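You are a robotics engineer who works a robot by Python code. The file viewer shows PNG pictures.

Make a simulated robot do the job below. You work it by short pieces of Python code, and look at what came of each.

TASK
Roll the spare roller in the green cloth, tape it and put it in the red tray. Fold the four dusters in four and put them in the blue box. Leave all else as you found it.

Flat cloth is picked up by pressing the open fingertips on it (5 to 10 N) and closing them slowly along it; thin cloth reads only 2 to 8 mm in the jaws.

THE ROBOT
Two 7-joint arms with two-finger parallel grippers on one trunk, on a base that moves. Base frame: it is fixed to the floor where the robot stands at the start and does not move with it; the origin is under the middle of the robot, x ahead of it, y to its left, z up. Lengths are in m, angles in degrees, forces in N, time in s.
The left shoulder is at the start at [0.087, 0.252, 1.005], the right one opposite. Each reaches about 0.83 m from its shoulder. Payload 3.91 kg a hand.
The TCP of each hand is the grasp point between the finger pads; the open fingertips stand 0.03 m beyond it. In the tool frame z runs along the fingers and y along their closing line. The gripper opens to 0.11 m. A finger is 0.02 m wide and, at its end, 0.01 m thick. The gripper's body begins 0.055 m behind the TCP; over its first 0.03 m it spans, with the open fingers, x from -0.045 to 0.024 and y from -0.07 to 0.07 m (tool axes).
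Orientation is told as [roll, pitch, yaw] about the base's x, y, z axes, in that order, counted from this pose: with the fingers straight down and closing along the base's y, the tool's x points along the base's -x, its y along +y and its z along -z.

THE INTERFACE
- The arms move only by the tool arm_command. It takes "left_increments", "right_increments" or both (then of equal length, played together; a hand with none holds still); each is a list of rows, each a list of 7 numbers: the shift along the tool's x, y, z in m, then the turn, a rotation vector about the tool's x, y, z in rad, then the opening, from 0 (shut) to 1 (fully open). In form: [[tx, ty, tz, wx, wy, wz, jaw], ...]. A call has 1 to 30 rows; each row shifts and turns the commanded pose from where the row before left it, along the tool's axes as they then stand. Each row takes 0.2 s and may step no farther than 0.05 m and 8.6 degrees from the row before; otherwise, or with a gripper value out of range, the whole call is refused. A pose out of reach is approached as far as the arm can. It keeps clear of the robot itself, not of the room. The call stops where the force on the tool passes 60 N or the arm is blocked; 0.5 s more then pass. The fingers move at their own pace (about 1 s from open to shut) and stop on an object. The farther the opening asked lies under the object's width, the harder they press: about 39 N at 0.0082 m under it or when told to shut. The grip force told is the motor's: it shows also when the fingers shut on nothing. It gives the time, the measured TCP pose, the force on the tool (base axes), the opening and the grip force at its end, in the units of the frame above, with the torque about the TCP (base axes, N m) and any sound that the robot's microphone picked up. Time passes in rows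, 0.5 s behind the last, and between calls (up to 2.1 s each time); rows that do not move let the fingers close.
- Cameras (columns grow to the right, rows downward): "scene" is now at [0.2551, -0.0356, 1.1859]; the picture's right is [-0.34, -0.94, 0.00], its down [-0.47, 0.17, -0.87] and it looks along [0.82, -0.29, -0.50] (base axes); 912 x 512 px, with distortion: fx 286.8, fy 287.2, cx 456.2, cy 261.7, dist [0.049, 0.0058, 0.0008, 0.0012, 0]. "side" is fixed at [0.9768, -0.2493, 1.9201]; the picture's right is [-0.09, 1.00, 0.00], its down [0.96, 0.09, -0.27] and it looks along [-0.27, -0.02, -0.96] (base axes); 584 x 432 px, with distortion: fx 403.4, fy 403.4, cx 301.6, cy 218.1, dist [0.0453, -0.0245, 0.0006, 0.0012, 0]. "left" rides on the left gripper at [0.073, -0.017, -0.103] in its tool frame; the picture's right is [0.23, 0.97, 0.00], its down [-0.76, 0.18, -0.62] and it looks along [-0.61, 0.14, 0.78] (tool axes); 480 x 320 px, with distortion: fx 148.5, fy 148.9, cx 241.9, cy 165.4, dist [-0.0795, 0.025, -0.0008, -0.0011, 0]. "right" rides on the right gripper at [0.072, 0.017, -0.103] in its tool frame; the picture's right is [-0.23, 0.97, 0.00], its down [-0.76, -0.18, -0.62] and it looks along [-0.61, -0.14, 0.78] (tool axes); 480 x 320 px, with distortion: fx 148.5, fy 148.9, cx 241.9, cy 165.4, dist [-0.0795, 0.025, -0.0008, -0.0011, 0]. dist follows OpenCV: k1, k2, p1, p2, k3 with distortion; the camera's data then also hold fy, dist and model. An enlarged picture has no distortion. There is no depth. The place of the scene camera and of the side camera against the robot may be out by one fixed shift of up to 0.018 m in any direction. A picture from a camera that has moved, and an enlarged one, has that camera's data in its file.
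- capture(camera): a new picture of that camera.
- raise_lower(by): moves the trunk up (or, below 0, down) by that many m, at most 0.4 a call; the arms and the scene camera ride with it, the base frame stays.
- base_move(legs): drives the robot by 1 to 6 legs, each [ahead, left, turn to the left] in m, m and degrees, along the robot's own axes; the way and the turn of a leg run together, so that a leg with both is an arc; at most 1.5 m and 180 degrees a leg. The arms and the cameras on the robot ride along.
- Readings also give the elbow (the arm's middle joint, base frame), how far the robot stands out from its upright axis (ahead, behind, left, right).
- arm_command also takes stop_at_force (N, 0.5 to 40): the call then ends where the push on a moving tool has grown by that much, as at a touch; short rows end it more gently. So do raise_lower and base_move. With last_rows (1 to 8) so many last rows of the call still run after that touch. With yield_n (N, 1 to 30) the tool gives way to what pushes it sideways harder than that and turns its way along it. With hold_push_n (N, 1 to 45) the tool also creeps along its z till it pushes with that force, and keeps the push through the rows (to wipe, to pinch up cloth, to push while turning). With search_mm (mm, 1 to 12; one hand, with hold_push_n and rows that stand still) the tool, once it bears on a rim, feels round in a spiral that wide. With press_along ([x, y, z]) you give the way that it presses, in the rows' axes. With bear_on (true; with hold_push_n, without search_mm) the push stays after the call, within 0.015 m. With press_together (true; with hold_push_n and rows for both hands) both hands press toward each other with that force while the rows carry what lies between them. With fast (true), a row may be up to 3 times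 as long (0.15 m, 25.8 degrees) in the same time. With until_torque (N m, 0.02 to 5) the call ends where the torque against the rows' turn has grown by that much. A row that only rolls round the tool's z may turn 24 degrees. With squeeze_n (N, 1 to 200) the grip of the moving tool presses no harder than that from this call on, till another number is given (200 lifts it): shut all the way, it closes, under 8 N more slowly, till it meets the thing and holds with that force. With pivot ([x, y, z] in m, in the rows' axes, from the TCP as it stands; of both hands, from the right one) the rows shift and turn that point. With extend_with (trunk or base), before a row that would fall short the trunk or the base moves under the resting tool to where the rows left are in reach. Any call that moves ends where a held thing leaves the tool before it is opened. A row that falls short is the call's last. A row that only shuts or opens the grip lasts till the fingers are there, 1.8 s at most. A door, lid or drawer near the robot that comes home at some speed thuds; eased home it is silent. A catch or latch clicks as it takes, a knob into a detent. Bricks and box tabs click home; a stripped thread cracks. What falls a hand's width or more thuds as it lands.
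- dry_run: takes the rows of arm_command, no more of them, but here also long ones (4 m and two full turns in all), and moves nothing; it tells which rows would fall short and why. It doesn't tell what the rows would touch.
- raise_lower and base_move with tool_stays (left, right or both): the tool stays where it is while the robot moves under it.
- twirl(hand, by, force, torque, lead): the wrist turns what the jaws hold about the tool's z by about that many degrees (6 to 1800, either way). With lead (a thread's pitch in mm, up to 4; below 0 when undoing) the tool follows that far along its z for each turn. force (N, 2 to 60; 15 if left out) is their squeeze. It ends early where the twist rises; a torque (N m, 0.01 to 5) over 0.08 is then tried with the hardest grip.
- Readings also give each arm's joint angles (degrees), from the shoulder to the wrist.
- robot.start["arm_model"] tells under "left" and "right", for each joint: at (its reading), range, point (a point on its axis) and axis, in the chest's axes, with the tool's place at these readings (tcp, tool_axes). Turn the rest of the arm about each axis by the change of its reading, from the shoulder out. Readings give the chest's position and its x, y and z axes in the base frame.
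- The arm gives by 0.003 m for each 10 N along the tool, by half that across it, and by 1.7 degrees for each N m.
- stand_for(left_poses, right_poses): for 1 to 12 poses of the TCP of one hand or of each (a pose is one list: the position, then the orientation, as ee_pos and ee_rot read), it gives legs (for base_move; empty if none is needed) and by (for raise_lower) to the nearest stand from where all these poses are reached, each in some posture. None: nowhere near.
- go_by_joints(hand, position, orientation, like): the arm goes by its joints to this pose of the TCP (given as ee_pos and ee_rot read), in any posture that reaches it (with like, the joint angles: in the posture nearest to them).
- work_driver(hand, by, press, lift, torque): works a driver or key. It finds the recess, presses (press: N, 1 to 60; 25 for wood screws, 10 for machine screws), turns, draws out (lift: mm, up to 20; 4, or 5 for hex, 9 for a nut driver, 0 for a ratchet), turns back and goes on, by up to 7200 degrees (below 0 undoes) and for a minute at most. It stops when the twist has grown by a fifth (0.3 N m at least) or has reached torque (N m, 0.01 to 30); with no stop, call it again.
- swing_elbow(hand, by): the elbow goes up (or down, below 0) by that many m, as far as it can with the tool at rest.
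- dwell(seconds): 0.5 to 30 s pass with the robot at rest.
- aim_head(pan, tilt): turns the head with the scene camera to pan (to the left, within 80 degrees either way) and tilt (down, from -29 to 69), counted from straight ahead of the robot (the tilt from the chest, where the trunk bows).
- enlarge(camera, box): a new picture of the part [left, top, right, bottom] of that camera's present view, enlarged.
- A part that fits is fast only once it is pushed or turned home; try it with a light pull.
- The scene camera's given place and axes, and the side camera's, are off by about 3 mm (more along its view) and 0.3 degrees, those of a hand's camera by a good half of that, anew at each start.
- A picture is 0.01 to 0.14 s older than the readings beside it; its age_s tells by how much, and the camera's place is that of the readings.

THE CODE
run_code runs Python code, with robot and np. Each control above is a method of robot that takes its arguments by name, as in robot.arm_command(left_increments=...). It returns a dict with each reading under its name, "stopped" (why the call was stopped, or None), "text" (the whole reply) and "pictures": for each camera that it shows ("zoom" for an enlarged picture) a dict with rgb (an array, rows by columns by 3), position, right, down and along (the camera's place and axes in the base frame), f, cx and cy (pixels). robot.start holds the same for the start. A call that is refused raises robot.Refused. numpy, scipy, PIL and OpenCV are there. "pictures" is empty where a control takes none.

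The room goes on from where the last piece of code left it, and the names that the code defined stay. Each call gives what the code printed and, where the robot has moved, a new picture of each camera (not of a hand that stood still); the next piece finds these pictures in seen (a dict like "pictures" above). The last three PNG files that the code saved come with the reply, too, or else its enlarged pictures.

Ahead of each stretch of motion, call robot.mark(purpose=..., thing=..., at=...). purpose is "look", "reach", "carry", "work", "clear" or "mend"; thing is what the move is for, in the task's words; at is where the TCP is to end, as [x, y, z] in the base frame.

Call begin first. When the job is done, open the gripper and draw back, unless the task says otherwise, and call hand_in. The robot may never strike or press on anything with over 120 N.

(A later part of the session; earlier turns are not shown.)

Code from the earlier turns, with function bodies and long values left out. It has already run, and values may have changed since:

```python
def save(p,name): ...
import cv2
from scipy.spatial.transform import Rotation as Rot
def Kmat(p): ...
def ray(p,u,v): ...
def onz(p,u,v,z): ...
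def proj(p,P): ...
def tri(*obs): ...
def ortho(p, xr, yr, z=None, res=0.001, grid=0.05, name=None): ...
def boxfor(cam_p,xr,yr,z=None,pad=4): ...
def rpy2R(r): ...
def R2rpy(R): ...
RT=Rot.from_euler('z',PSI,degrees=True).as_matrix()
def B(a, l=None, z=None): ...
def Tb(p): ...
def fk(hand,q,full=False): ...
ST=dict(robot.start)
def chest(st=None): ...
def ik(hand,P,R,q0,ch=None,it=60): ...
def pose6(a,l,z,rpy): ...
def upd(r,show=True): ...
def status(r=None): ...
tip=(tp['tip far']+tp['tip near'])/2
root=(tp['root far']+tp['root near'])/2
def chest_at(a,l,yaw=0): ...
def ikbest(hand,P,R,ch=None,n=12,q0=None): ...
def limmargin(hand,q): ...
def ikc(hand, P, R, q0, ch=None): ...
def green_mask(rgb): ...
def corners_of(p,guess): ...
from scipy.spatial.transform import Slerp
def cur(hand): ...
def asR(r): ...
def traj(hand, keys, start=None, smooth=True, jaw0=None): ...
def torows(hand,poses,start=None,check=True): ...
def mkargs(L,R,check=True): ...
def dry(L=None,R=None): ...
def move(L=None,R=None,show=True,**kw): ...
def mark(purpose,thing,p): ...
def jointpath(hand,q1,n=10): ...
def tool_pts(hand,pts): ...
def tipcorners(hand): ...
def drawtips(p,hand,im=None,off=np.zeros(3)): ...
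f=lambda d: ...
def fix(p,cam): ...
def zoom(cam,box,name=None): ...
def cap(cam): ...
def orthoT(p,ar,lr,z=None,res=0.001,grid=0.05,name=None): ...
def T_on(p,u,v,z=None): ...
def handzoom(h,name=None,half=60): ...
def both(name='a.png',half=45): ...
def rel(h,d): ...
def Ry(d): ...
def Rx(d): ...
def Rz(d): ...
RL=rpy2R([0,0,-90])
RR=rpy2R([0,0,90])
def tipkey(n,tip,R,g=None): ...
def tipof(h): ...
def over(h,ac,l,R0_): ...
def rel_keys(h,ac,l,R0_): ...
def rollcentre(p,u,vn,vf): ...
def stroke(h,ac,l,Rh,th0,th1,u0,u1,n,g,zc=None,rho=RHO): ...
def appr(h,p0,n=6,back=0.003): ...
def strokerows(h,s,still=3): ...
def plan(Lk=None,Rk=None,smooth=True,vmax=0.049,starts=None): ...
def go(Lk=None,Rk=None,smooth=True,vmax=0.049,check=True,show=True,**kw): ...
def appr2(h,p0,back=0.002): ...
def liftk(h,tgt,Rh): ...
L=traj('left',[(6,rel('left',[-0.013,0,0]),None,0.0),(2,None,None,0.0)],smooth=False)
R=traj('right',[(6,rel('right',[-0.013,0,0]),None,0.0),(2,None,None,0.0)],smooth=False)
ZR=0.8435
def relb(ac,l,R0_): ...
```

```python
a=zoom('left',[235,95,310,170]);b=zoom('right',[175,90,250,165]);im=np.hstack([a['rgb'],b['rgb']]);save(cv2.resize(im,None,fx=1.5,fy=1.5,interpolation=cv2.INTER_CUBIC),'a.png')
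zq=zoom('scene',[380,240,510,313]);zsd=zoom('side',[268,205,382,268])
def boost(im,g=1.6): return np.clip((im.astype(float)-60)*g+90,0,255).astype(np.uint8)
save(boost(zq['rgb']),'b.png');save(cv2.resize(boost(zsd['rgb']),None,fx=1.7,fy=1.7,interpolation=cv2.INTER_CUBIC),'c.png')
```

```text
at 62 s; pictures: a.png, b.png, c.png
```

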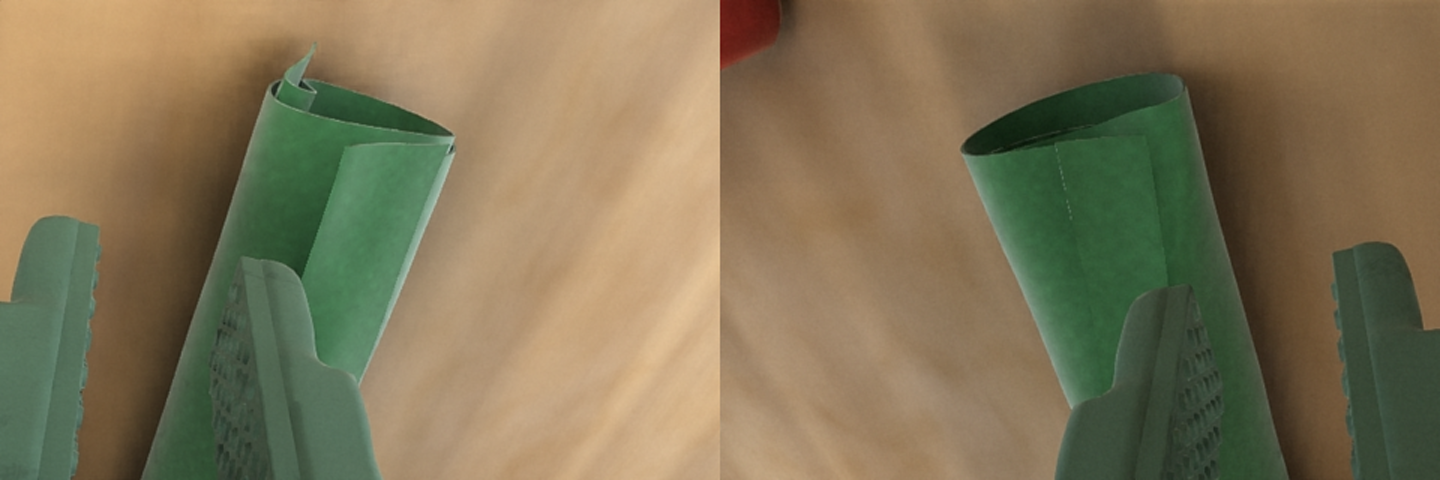

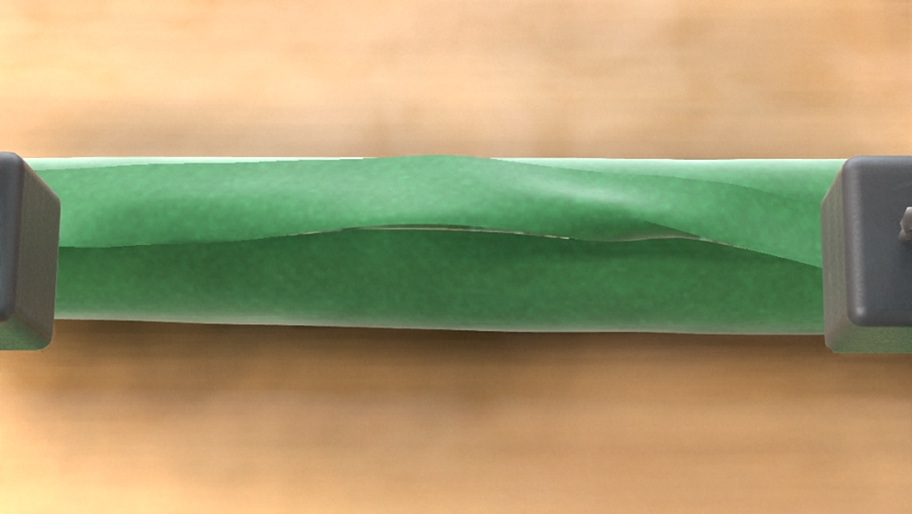

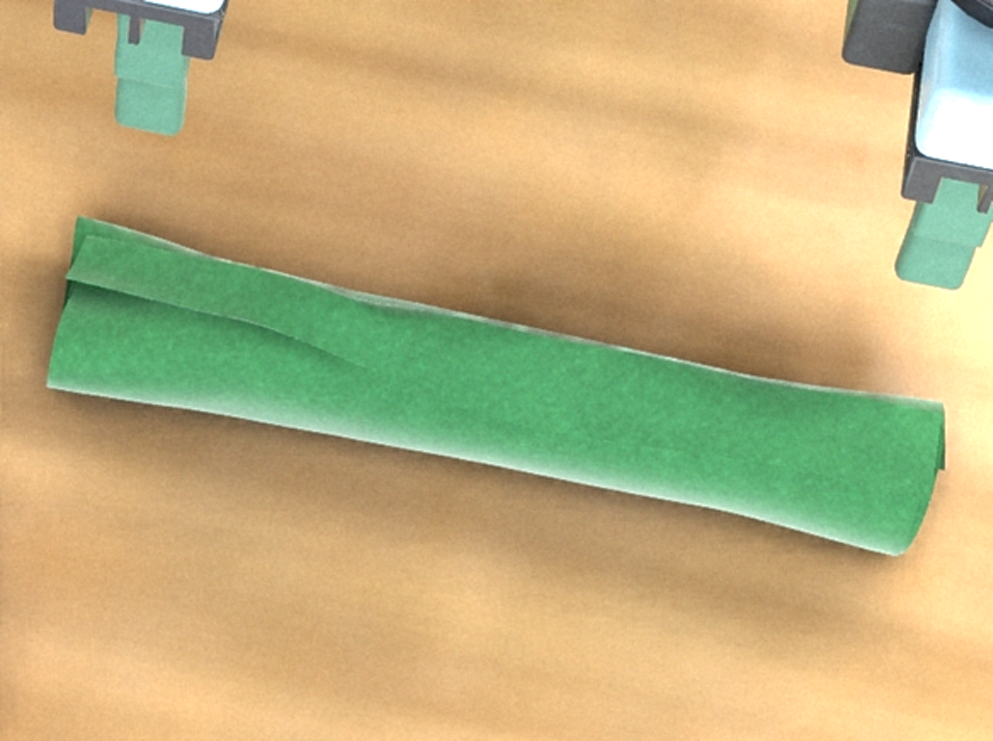

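```python
tipT=Tb(tip)-np.array([0.012,0.005,-0.006]);rootT=Tb(root)-np.array([0.012,0.005,-0.006]);dT=(tipT-rootT)/np.linalg.norm(tipT-rootT)
Rtape=rpy2R([38,0,-15]);print(tipT,dT,Rtape[:,2])
Rk=[(4,[0.65,-0.36,0.99],[-5,0,60],0.03),(5,[0.64,-0.56,1.04],[20,0,15],0.03),(4,tipT+0.07*dT,Rtape,0.03)]
_,R=plan(None,Rk);print(len(R))
Rapp=Ry(-58)@rpy2R([0,0,-90]);print(R2rpy(Rapp),Rapp)
extra=[(tipT+0.012*dT,Rtape,0),(tipT+0.08*dT,Rtape,0),(np.array([0.64,-0.5,1.04]),rpy2R([45,0,-45]),0),(np.array([0.65,-0.3,0.96]),Rapp,0),(np.array([0.66,-0.13,0.89]),Rapp,0)]
dry(R=R+extra);
```

```text
[ 0.6465 -0.6485  0.9464] [-0.1588 -0.5929  0.7895] [ 0.1593  0.5947 -0.788 ]
16
[ 58.  -0. -90.] [[-0.      0.5299  0.848 ]
 [ 1.      0.      0.    ]
 [-0.      0.848  -0.5299]]
DRY: right hand would fall short: row 20, 21 (row 20: joint 4 at its end (1 is at the shoulder); short by 0.168 m and 36.0 degrees; another posture of the arm reaches the last pose; with extend_with the robot looks for a place from which the rows are in reach)
at 62 s; pictures: scene, side
```

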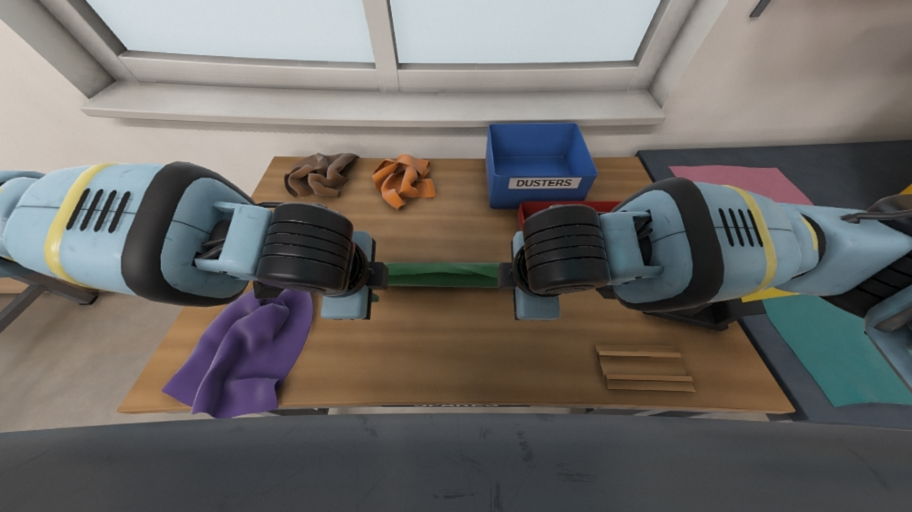

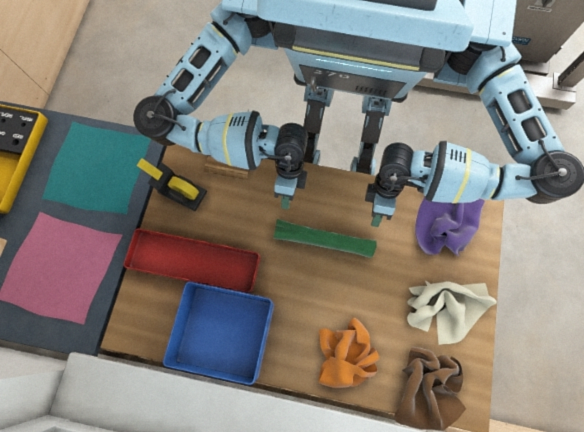

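```python
for tilt in(45,55,62):
    Rapp=Ry(-tilt)@rpy2R([0,0,-90])
    extra=[(tipT+0.012*dT,Rtape,0),(tipT+0.08*dT,Rtape,0),(np.array([0.70,-0.52,1.03]),rpy2R([25,0,-45]),0),(np.array([0.72,-0.32,0.98]),rpy2R([25,0,-80]),0),(np.array([0.69,-0.2,0.93]),rpy2R([40,0,-90]),0),(np.array([0.67,-0.135,0.89]),Rapp,0),(np.array([0.645,-0.135,0.885]),Rapp,0)]
    print(tilt);dry(R=R+extra)
    q=np.array(ST['right_joint angles'])
    prev=cur('right')
    for P,Q,_ in R+extra:
        for s in np.linspace(0.25,1,4):
            Pi=prev[0]+(P-prev[0])*s;Qi=Slerp([0,1],Rot.from_matrix([prev[1],Q]))(s).as_matrix()
            q,e,el=ik('right',B(Pi),RT@Qi,q)
        prev=(P,Q)
    print(q,e,Tb(el))
```

```text
45
DRY: every row is in reach
[  67.8557    9.7658  -80.7144  122.2184    0.1321 -112.4229  170.9939] 9.334222866622033e-05 [ 0.5411 -0.4268  0.9233]
55
DRY: every row is in reach
[  66.2134   10.4378  -85.5908  122.3111  -13.1079 -110.4907  171.    ] 8.43653660909589e-05 [ 0.5321 -0.4304  0.9153]
62
DRY: every row is in reach
[  64.7456   10.8904  -88.5593  121.485   -22.5378 -108.7187  171.    ] 7.84765645507366e-05 [ 0.5244 -0.433   0.9088]
at 62 s; pictures: scene, side
```

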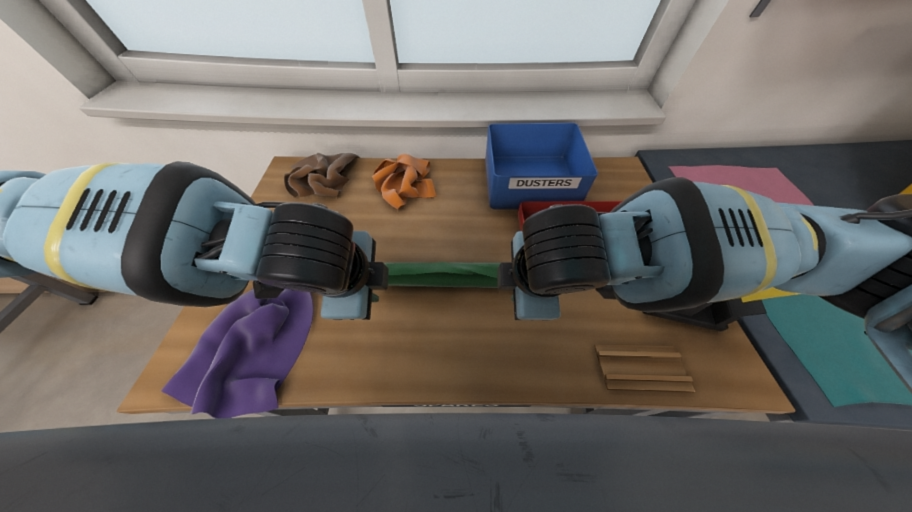

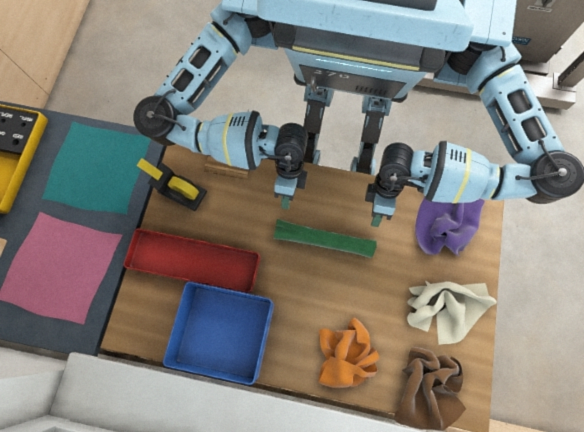

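```python
def simq(hand,poses,q=None,start=None,show=()):
    q=np.array(ST[hand+'_joint angles']) if q is None else q;prev=start or cur(hand)
    for i,(P,Q,_) in enumerate(poses):
        for s in np.linspace(0.34,1,3):
            Pi=prev[0]+(P-prev[0])*s;Qi=Slerp([0,1],Rot.from_matrix([prev[1],Q]))(s).as_matrix()
            q,e,el=ik(hand,B(Pi),RT@Qi,q)
        prev=(P,Q)
        if i in show or i-len(poses) in show: print(i,np.round(q),round(e,4),Tb(el))
    return q
Rtape=rpy2R([38,0,-15])@Rz(180)
Rk=[(4,[0.66,-0.36,0.99],Ry(-8)@rpy2R([0,0,108]),0.03),(5,[0.65,-0.56,1.04],Rx(20)@rpy2R([0,0,145]),0.03),(4,tipT+0.07*dT,Rtape,0.03)]
_,R=plan(None,Rk);print(len(R))
Rapp=Ry(-58)@RR
extra=[(tipT+0.012*dT,Rtape,0),(tipT+0.08*dT,Rtape,0),(np.array([0.70,-0.52,1.03]),Rx(15)@rpy2R([0,0,135]),0),(np.array([0.72,-0.32,0.98]),Ry(-20)@rpy2R([0,0,100]),0),(np.array([0.69,-0.2,0.93]),Ry(-40)@RR,0),(np.array([0.67,-0.135,0.89]),Rapp,0),(np.array([0.645,-0.135,0.885]),Rapp,0)]
dry(R=R+extra);simq('right',R+extra,show=(-1,-4,-7,-8));
```

```text
13
DRY: every row is in reach
12 [ 163.   99. -133.   89.  121.  -90. -171.] 0.0001 [ 0.3055 -0.7323  1.1267]
13 [ 162.   98. -141.   94.  122.  -79. -171.] 0.0001 [ 0.3083 -0.7323  1.126 ]
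16 [ 153.   32. -136.  124.   83.  -52.  -12.] 0.0001 [ 0.5521 -0.5576  1.3265]
19 [ 127.  -14. -133.  122.   39.  -94.   62.] 0.0001 [ 0.6219 -0.2958  1.2102]
at 62 s; pictures: scene, side
```

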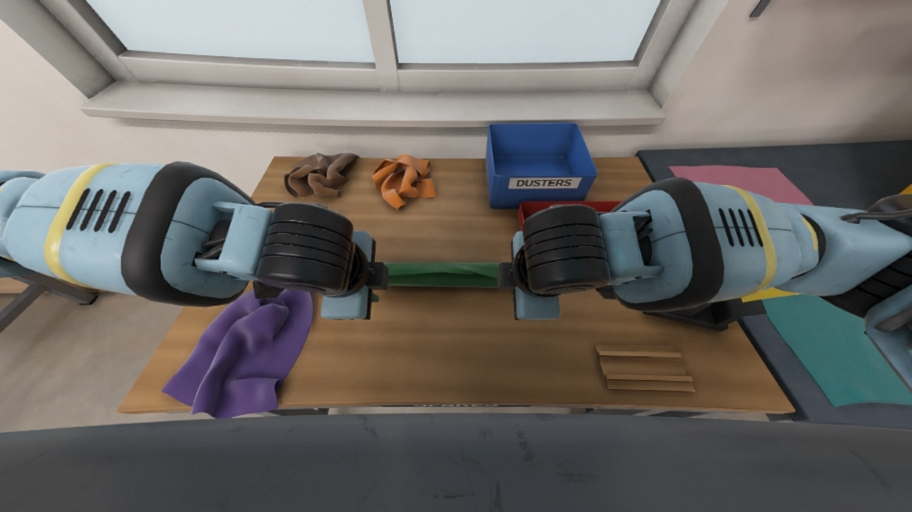

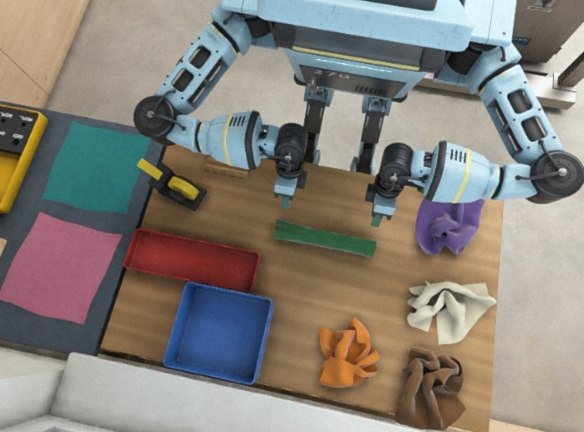

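```python
mark('reach','tape',tipT+0.012*dT)
go(None,[(4,[0.66,-0.36,0.99],Ry(-8)@rpy2R([0,0,108]),0.03),(5,[0.65,-0.56,1.04],Rx(20)@rpy2R([0,0,145]),0.03),(4,tipT+0.06*dT,Rtape,0.03)])
zh=handzoom('right',half=60);save(drawtips(zh,'right'),'a.png')
zq=zoom('scene',[700,190,900,330]);save(drawtips(zq,'right'),'b.png')
zsd=zoom('side',[105,120,202,192]);save(drawtips(zsd,'right'),'c.png')
```

```text
t=66.6 stopped=None
 L T[ 0.658  -0.0132  0.9225] rpyT[ 20.2   0.1 -89.9] F[0.  0.6 1. ] gap 0.0211 grip 0 q[110  39 -98 132  60 -86   5]
 R T[ 0.6363 -0.6835  0.9935] rpyT[-38.3  -0.1 164.8] F[ 0.1 -1.1  0.1] gap 0.0285 grip 0 q[ 145   97 -120   90  124  -85 -173]
  >> right joints allow a turn about the tool's z of: [340.0, 0.0]
at 67 s; pictures: scene, right, side, a.png, b.png, c.png
```

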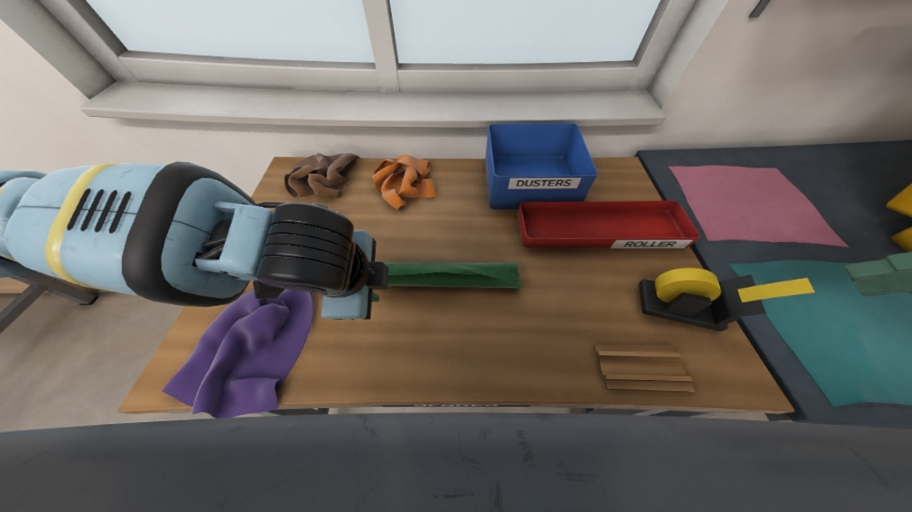

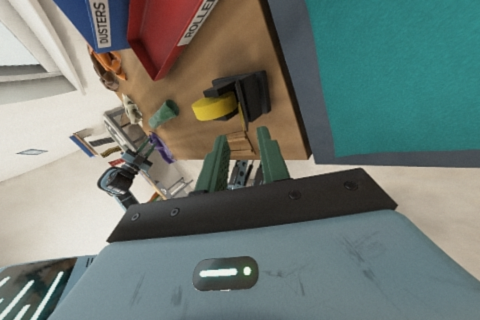

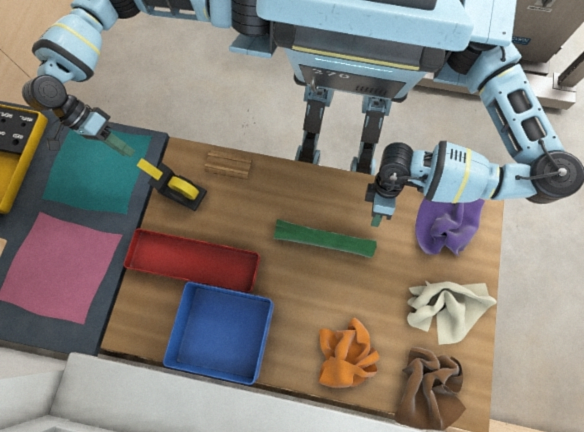

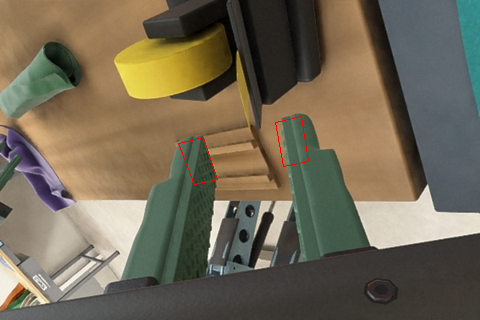

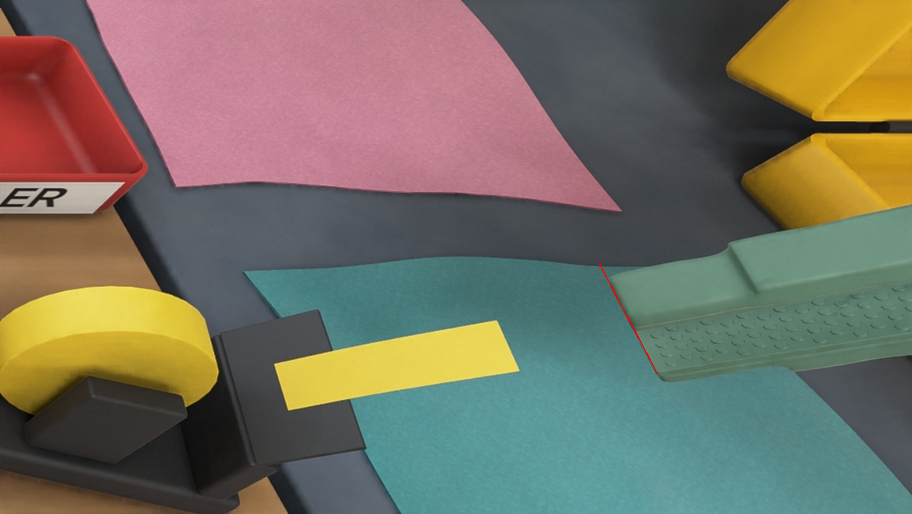

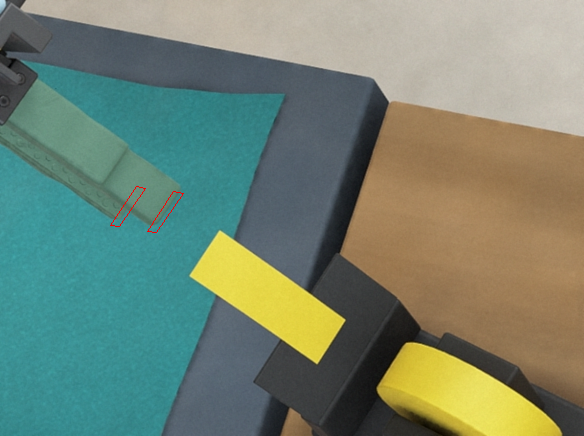

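```python
P=np.array(ST['right_ee_pos']);Q=rpy2R(ST['right_ee_rot'])
TP=[]
for n,a,b in[('tip far',(497,321),(190,276)),('tip near',(520,371),(220,231)),('root far',(275,364),(318,364)),('root near',(288,410),(346,320))]:
    X,e=tri((zq,*a),(zsd,*b));TP.append(X);print(n,Tb(X),Q.T@(X-P),e,proj(zh,X))
zz=zoom('right',[135,85,205,140]);save(cv2.resize(zz['rgb'],None,fx=2,fy=2,interpolation=cv2.INTER_CUBIC),'a.png')
zq2=zoom('scene',[380,235,532,320]);save(boost(zq2['rgb'],1.4),'b.png')
zz=zoom('right',[215,85,275,140]);save(cv2.resize(zz['rgb'],None,fx=2,fy=2,interpolation=cv2.INTER_CUBIC),'c.png');print(proj(zz,TP)*2)
```

```text
tip far [ 0.6574 -0.6524  0.9424] [0.0122 0.0038 0.0621] [0.0003, 0.0003] [[246.1128  91.1332]]
tip near [ 0.6345 -0.6463  0.9425] [-0.0115  0.0038  0.062 ] [0.0004, 0.0004] [[257.2634 138.2432]]
root far [ 0.6686 -0.6108  0.8881] [0.0123 0.0036 0.1314] [0.0004, 0.0004] [[245.4742  47.4951]]
root near [ 0.6457 -0.6046  0.8879] [-0.0115  0.0038  0.1316] [0.0003, 0.0003] [[254.2174  86.4705]]
[[449.7247 380.3687]
 [498.9839 588.4834]
 [446.9036 187.5916]
 [485.5279 359.7709]]
at 67 s; pictures: a.png, b.png, c.png
```

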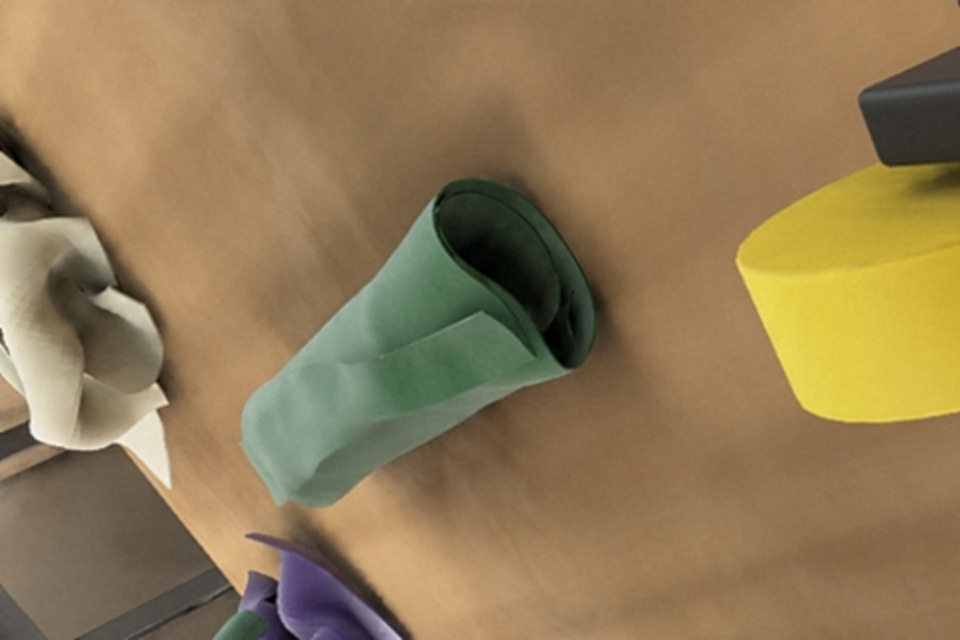

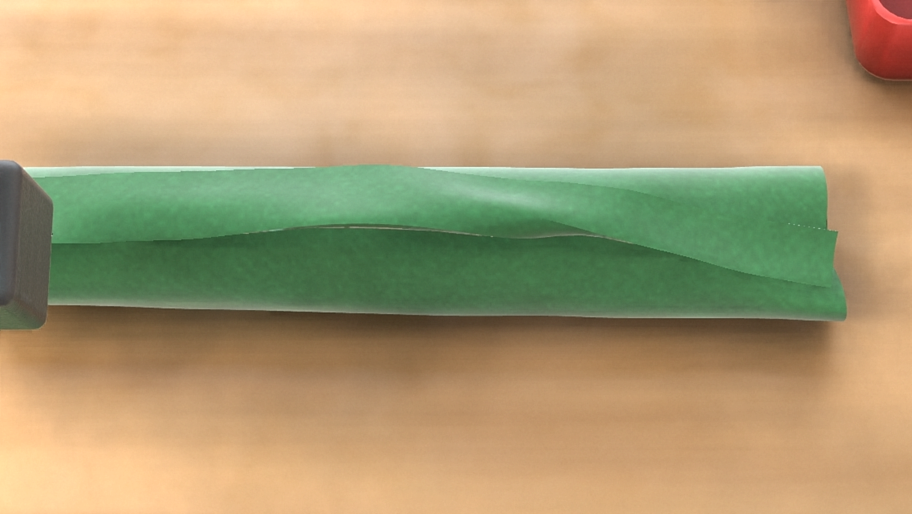

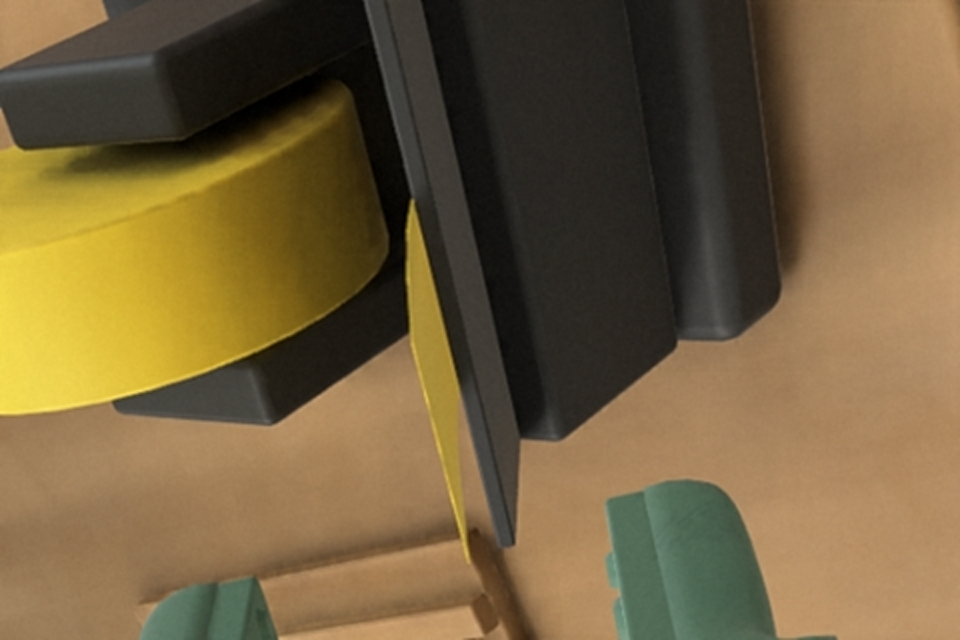

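```python
P,Q=cur('right')
go(None,[(3,P+Q@np.array([0,0.001,0.048]),None,0.016),(1,None,None,0.0)])
zz=zoom('right',[200,90,290,170]);save(cv2.resize(zz['rgb'],None,fx=2,fy=2,interpolation=cv2.INTER_CUBIC),'a.png')
zoom('scene',[700,230,880,330],'b.png');
```

```text
t=68.0 stopped=None
 L T[ 0.6577 -0.0129  0.9215] rpyT[ 20.1   0.1 -89.9] F[-0.1  0.5  0.8] gap 0.0211 grip 0 q[110  39 -98 132  60 -86   5]
 R T[ 0.6439 -0.6557  0.9541] rpyT[-38.1  -0.3 164.8] F[ 0.2 -1.1  0.1] gap 0.0013 grip 39 q[ 149   96 -131   94  124  -77 -172]
  >> right joints allow a turn about the tool's z of: [340.0, 0.0]
at 68 s; pictures: scene, right, side, a.png, b.png
```

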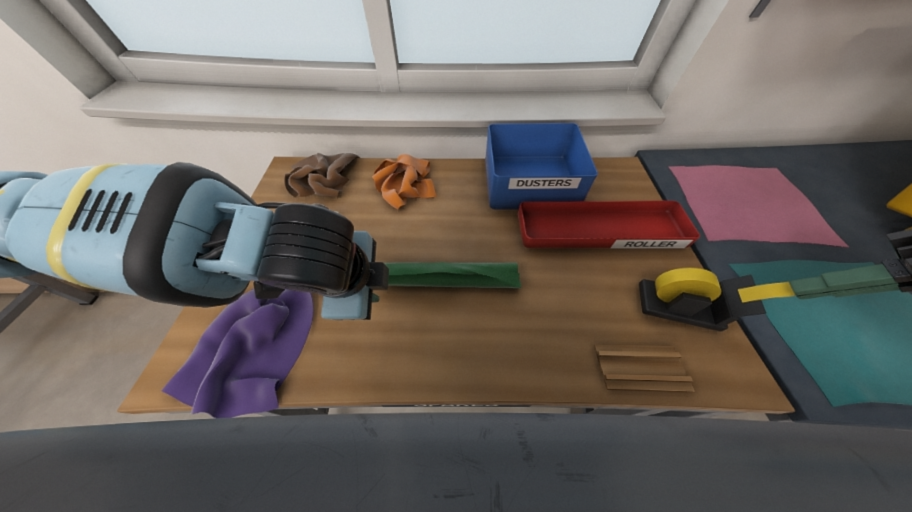

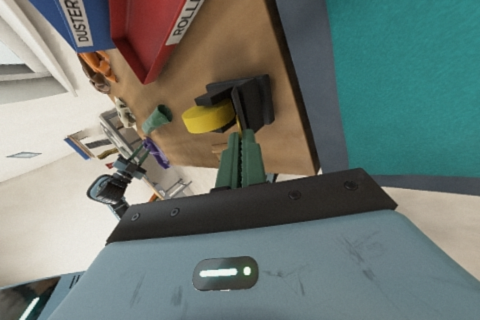

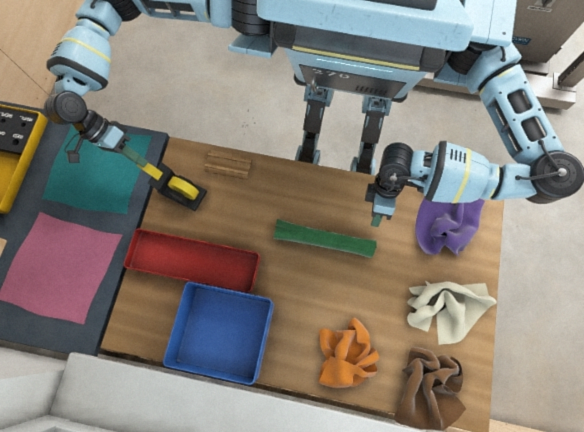

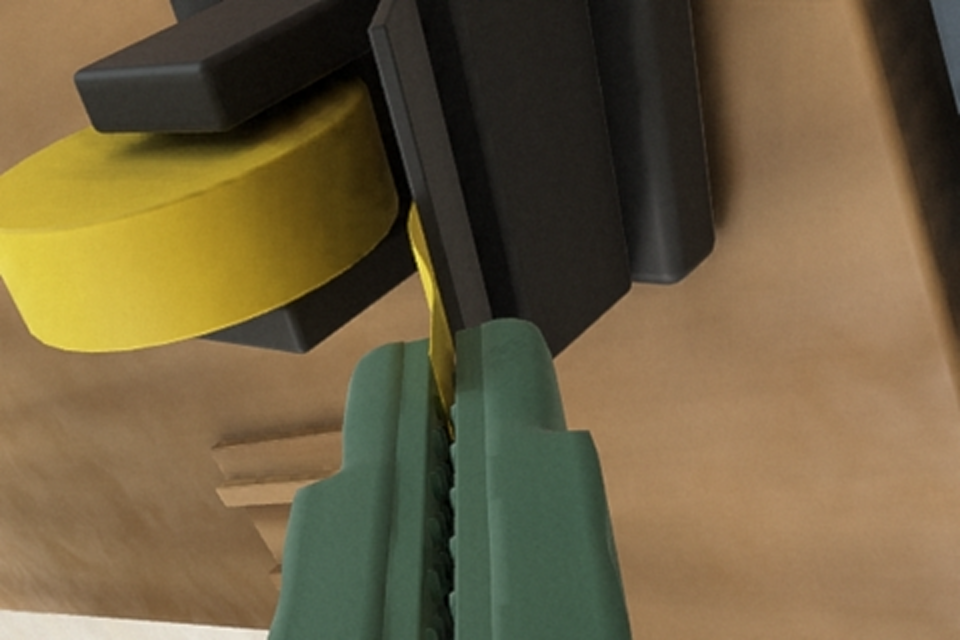

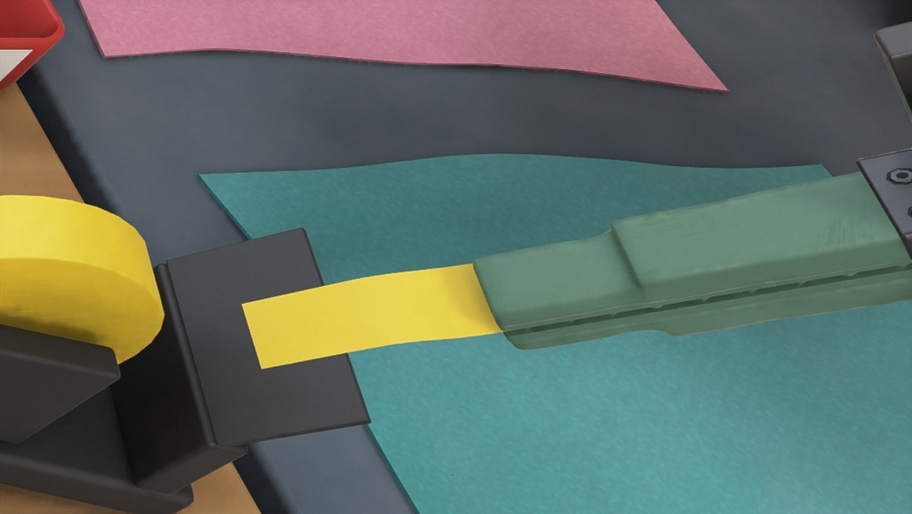

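```python
P,Q=cur('right');mark('carry','tape',P+Q@np.array([0,-0.055,-0.02]))
go(None,[(3,P+Q@np.array([0,-0.02,0.006]),None,0),(4,P+Q@np.array([0,-0.04,0.005]),Rx(-6)@Q,0),(3,P+Q@np.array([0,-0.058,-0.02]),Rx(-10)@Q,0)])
zz=zoom('right',[180,60,300,170]);save(cv2.resize(zz['rgb'],None,fx=2,fy=2,interpolation=cv2.INTER_CUBIC),'a.png')
zoom('scene',[640,210,880,345],'b.png');
```

```text
t=70.4 stopped=None
 L T[ 0.6577 -0.0129  0.9214] rpyT[ 20.1   0.1 -89.9] F[0.1 0.4 0.6] gap 0.0211 grip 0 q[110  39 -98 132  60 -86   5]
 R T[ 0.6517 -0.6237  1.0066] rpyT[-28.3   2.7 165. ] F[ 0.3 -0.9  0. ] gap 0.0013 grip 40 q[ 144   95 -116  104  113  -80 -157]
  >> right joints allow a turn about the tool's z of: [330.0, -10.0]
at 71 s; pictures: scene, right, side, a.png, b.png
```

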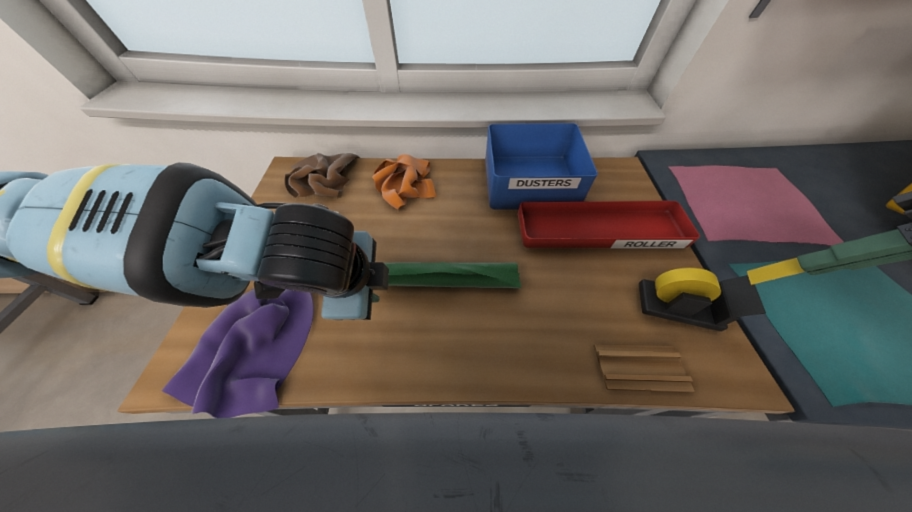

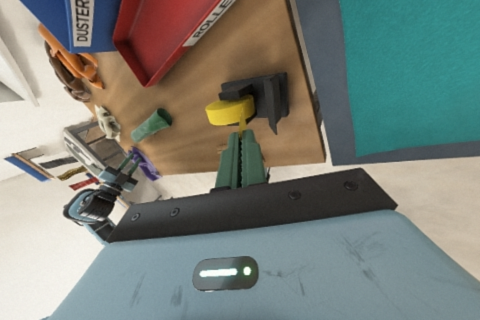

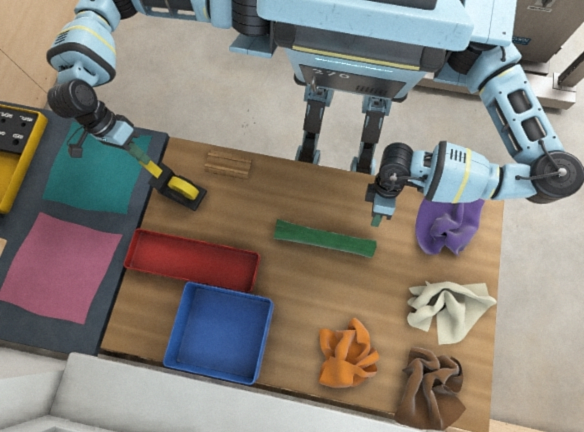

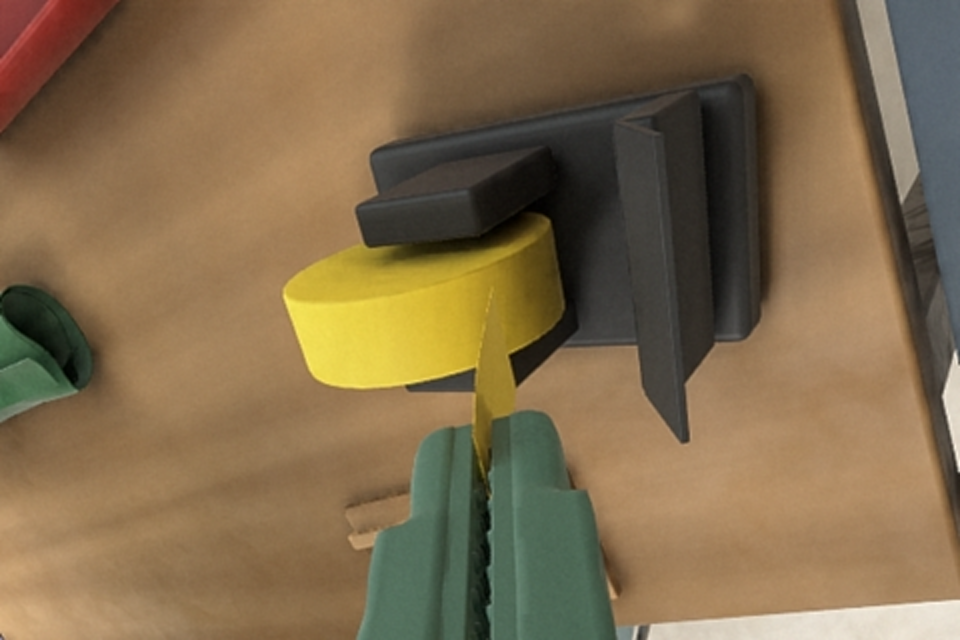

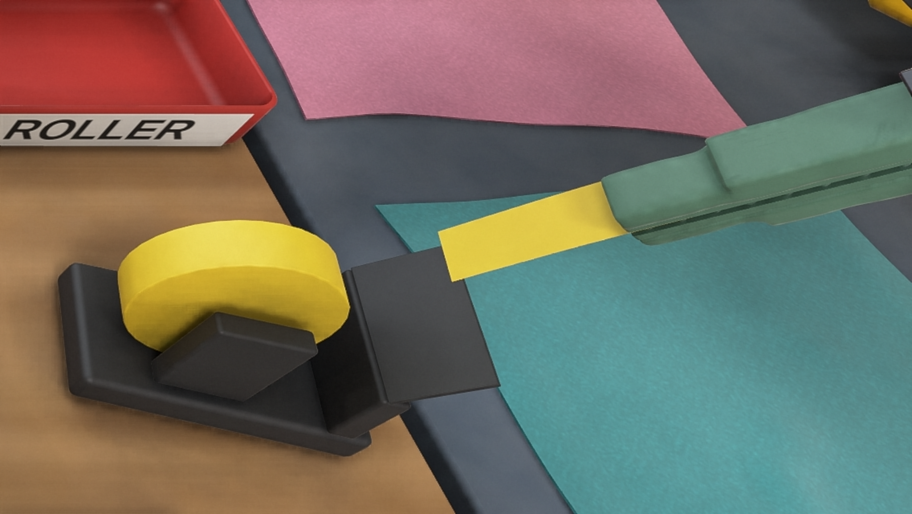

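```python
Rapp=Ry(-58)@RR
Rk=[(4,[0.70,-0.51,1.03],Rx(13)@rpy2R([0,0,135]),0),(5,[0.72,-0.33,0.995],Ry(-22)@rpy2R([0,0,100]),0),(4,[0.68,-0.19,0.95],Ry(-45)@RR,0),(3,[0.664,-0.13,0.924],Rapp,0)]
Rp=Ry(20)@RL
Lk=[(4,[0.68,-0.013,0.935],Ry(-12)@RL,0.012),(5,[0.745,-0.03,0.945],Ry(8)@RL,0.004),(4,[0.77,-0.09,0.945],Rp,0),(3,[0.762,-0.13,0.935],Rp,0)]
L,R=plan(Lk,Rk);print(len(L))
nxtL=[(np.array([0.744,-0.13,0.891]),Rp,0)]*2;nxtR=[(np.array([0.669,-0.13,0.904]),Rapp,0),(np.array([0.655,-0.13,0.872]),Ry(-62)@RR,0)]
dry(L+nxtL,R+nxtR);
```

```text
17
DRY: every row is in reach
at 71 s; pictures: scene, side
```

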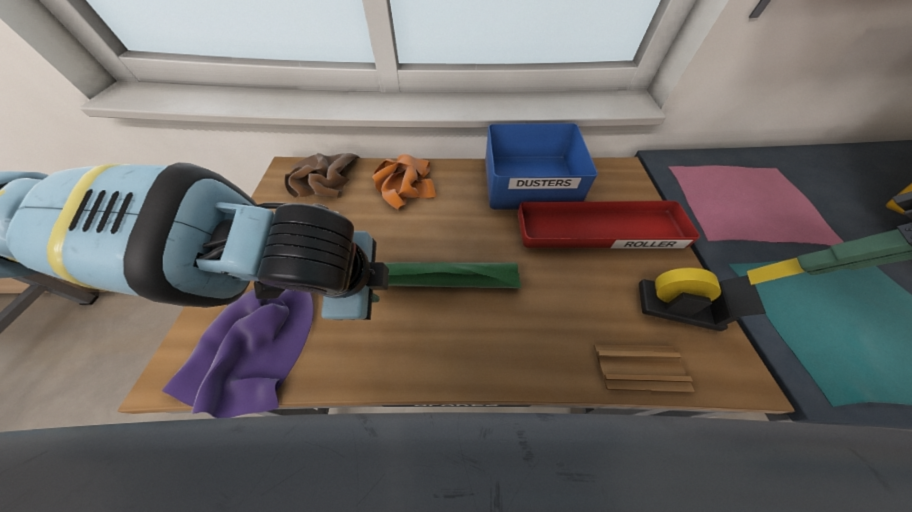

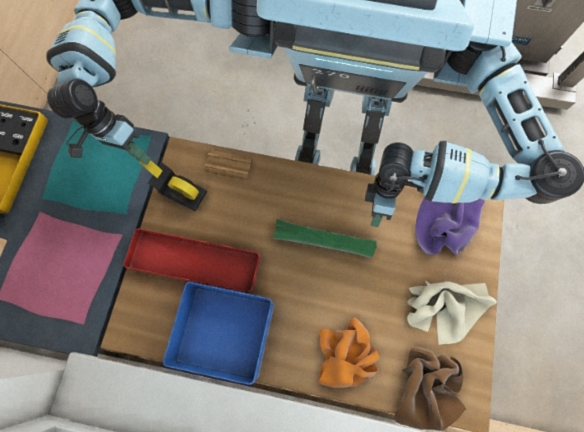

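```python
Rk[-1]=(3,[0.664,-0.13,0.928],Rapp,0);Lk[-1]=(3,[0.764,-0.13,0.939],Rp,0)
mark('carry','tape',[0.669,-0.13,0.904])
go(Lk,Rk);both('a.png',55);
```

```text
t=74.4 stopped=None
 L T[ 0.7638 -0.1309  0.9381] rpyT[-20.1   0.1 -90.3] F[ 0.  -0.5 -0.6] gap 0.0000 grip 30 q[110   6 -91  64 104 -98 -32]
 R T[ 0.6637 -0.1292  0.9287] rpyT[-58.   -0.   89.9] F[-0.5 -0.3  1. ] gap 0.0013 grip 39 q[ 122   -3 -121  123   35 -100   46]
  >> left joints allow a turn about the tool's z of: [140.0, -210.0] | right joints allow a turn about the tool's z of: [220.0, -50.0]
at 75 s; pictures: scene, right, left, side, a.png
```

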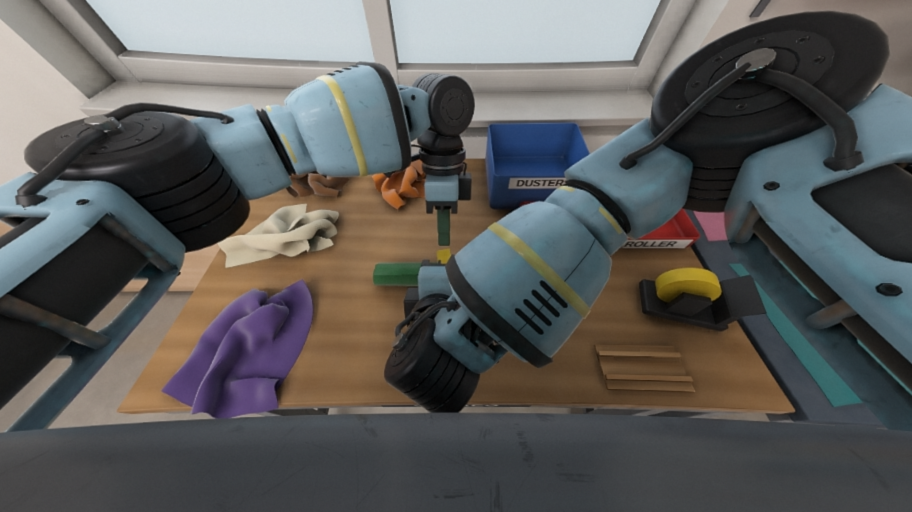

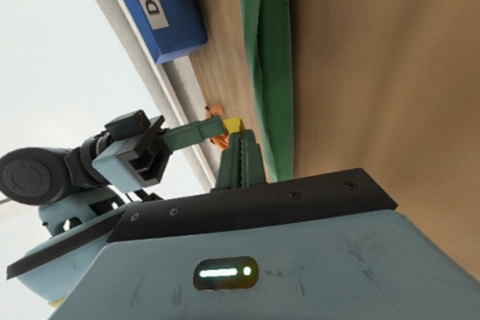

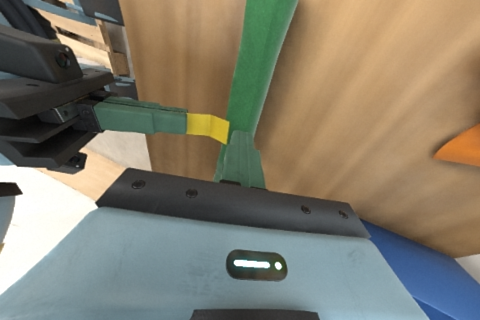

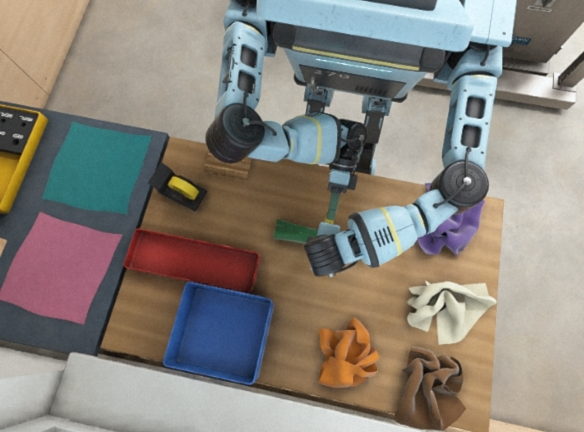

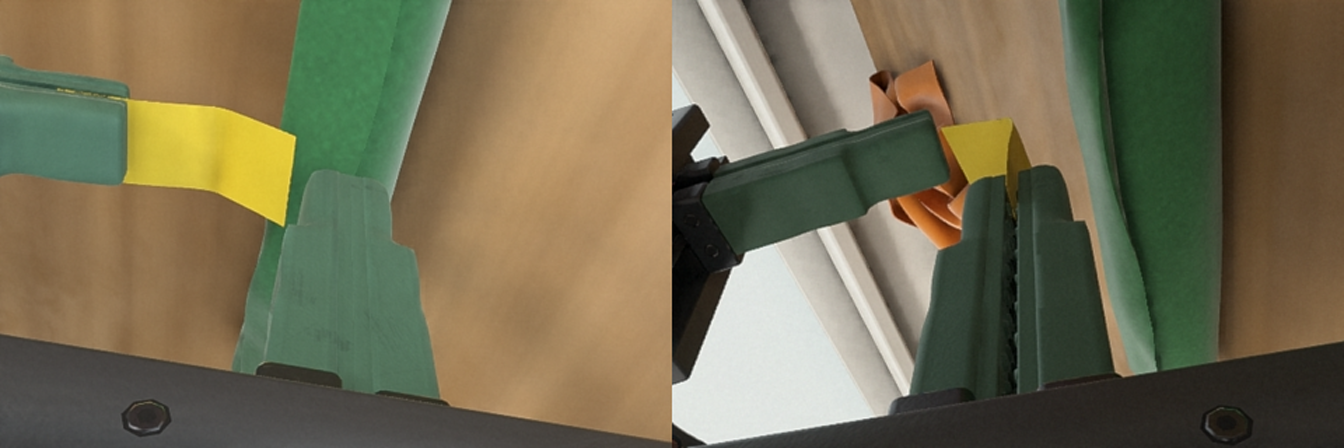

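```python
a=zoom('left',[170,95,260,160]);b=zoom('right',[200,100,275,150]);save(cv2.resize(np.hstack([a['rgb'][:320],b['rgb'][:320]]),None,fx=1.5,fy=1.5,interpolation=cv2.INTER_CUBIC),'a.png');print(a['rgb'].shape,b['rgb'].shape)
c=zoom('scene',[395,220,495,290],'b.png');d=zoom('side',[300,195,360,240],'c.png')
```

```text
(320, 480, 3) (320, 480, 3)
at 75 s; pictures: a.png, b.png, c.png
```

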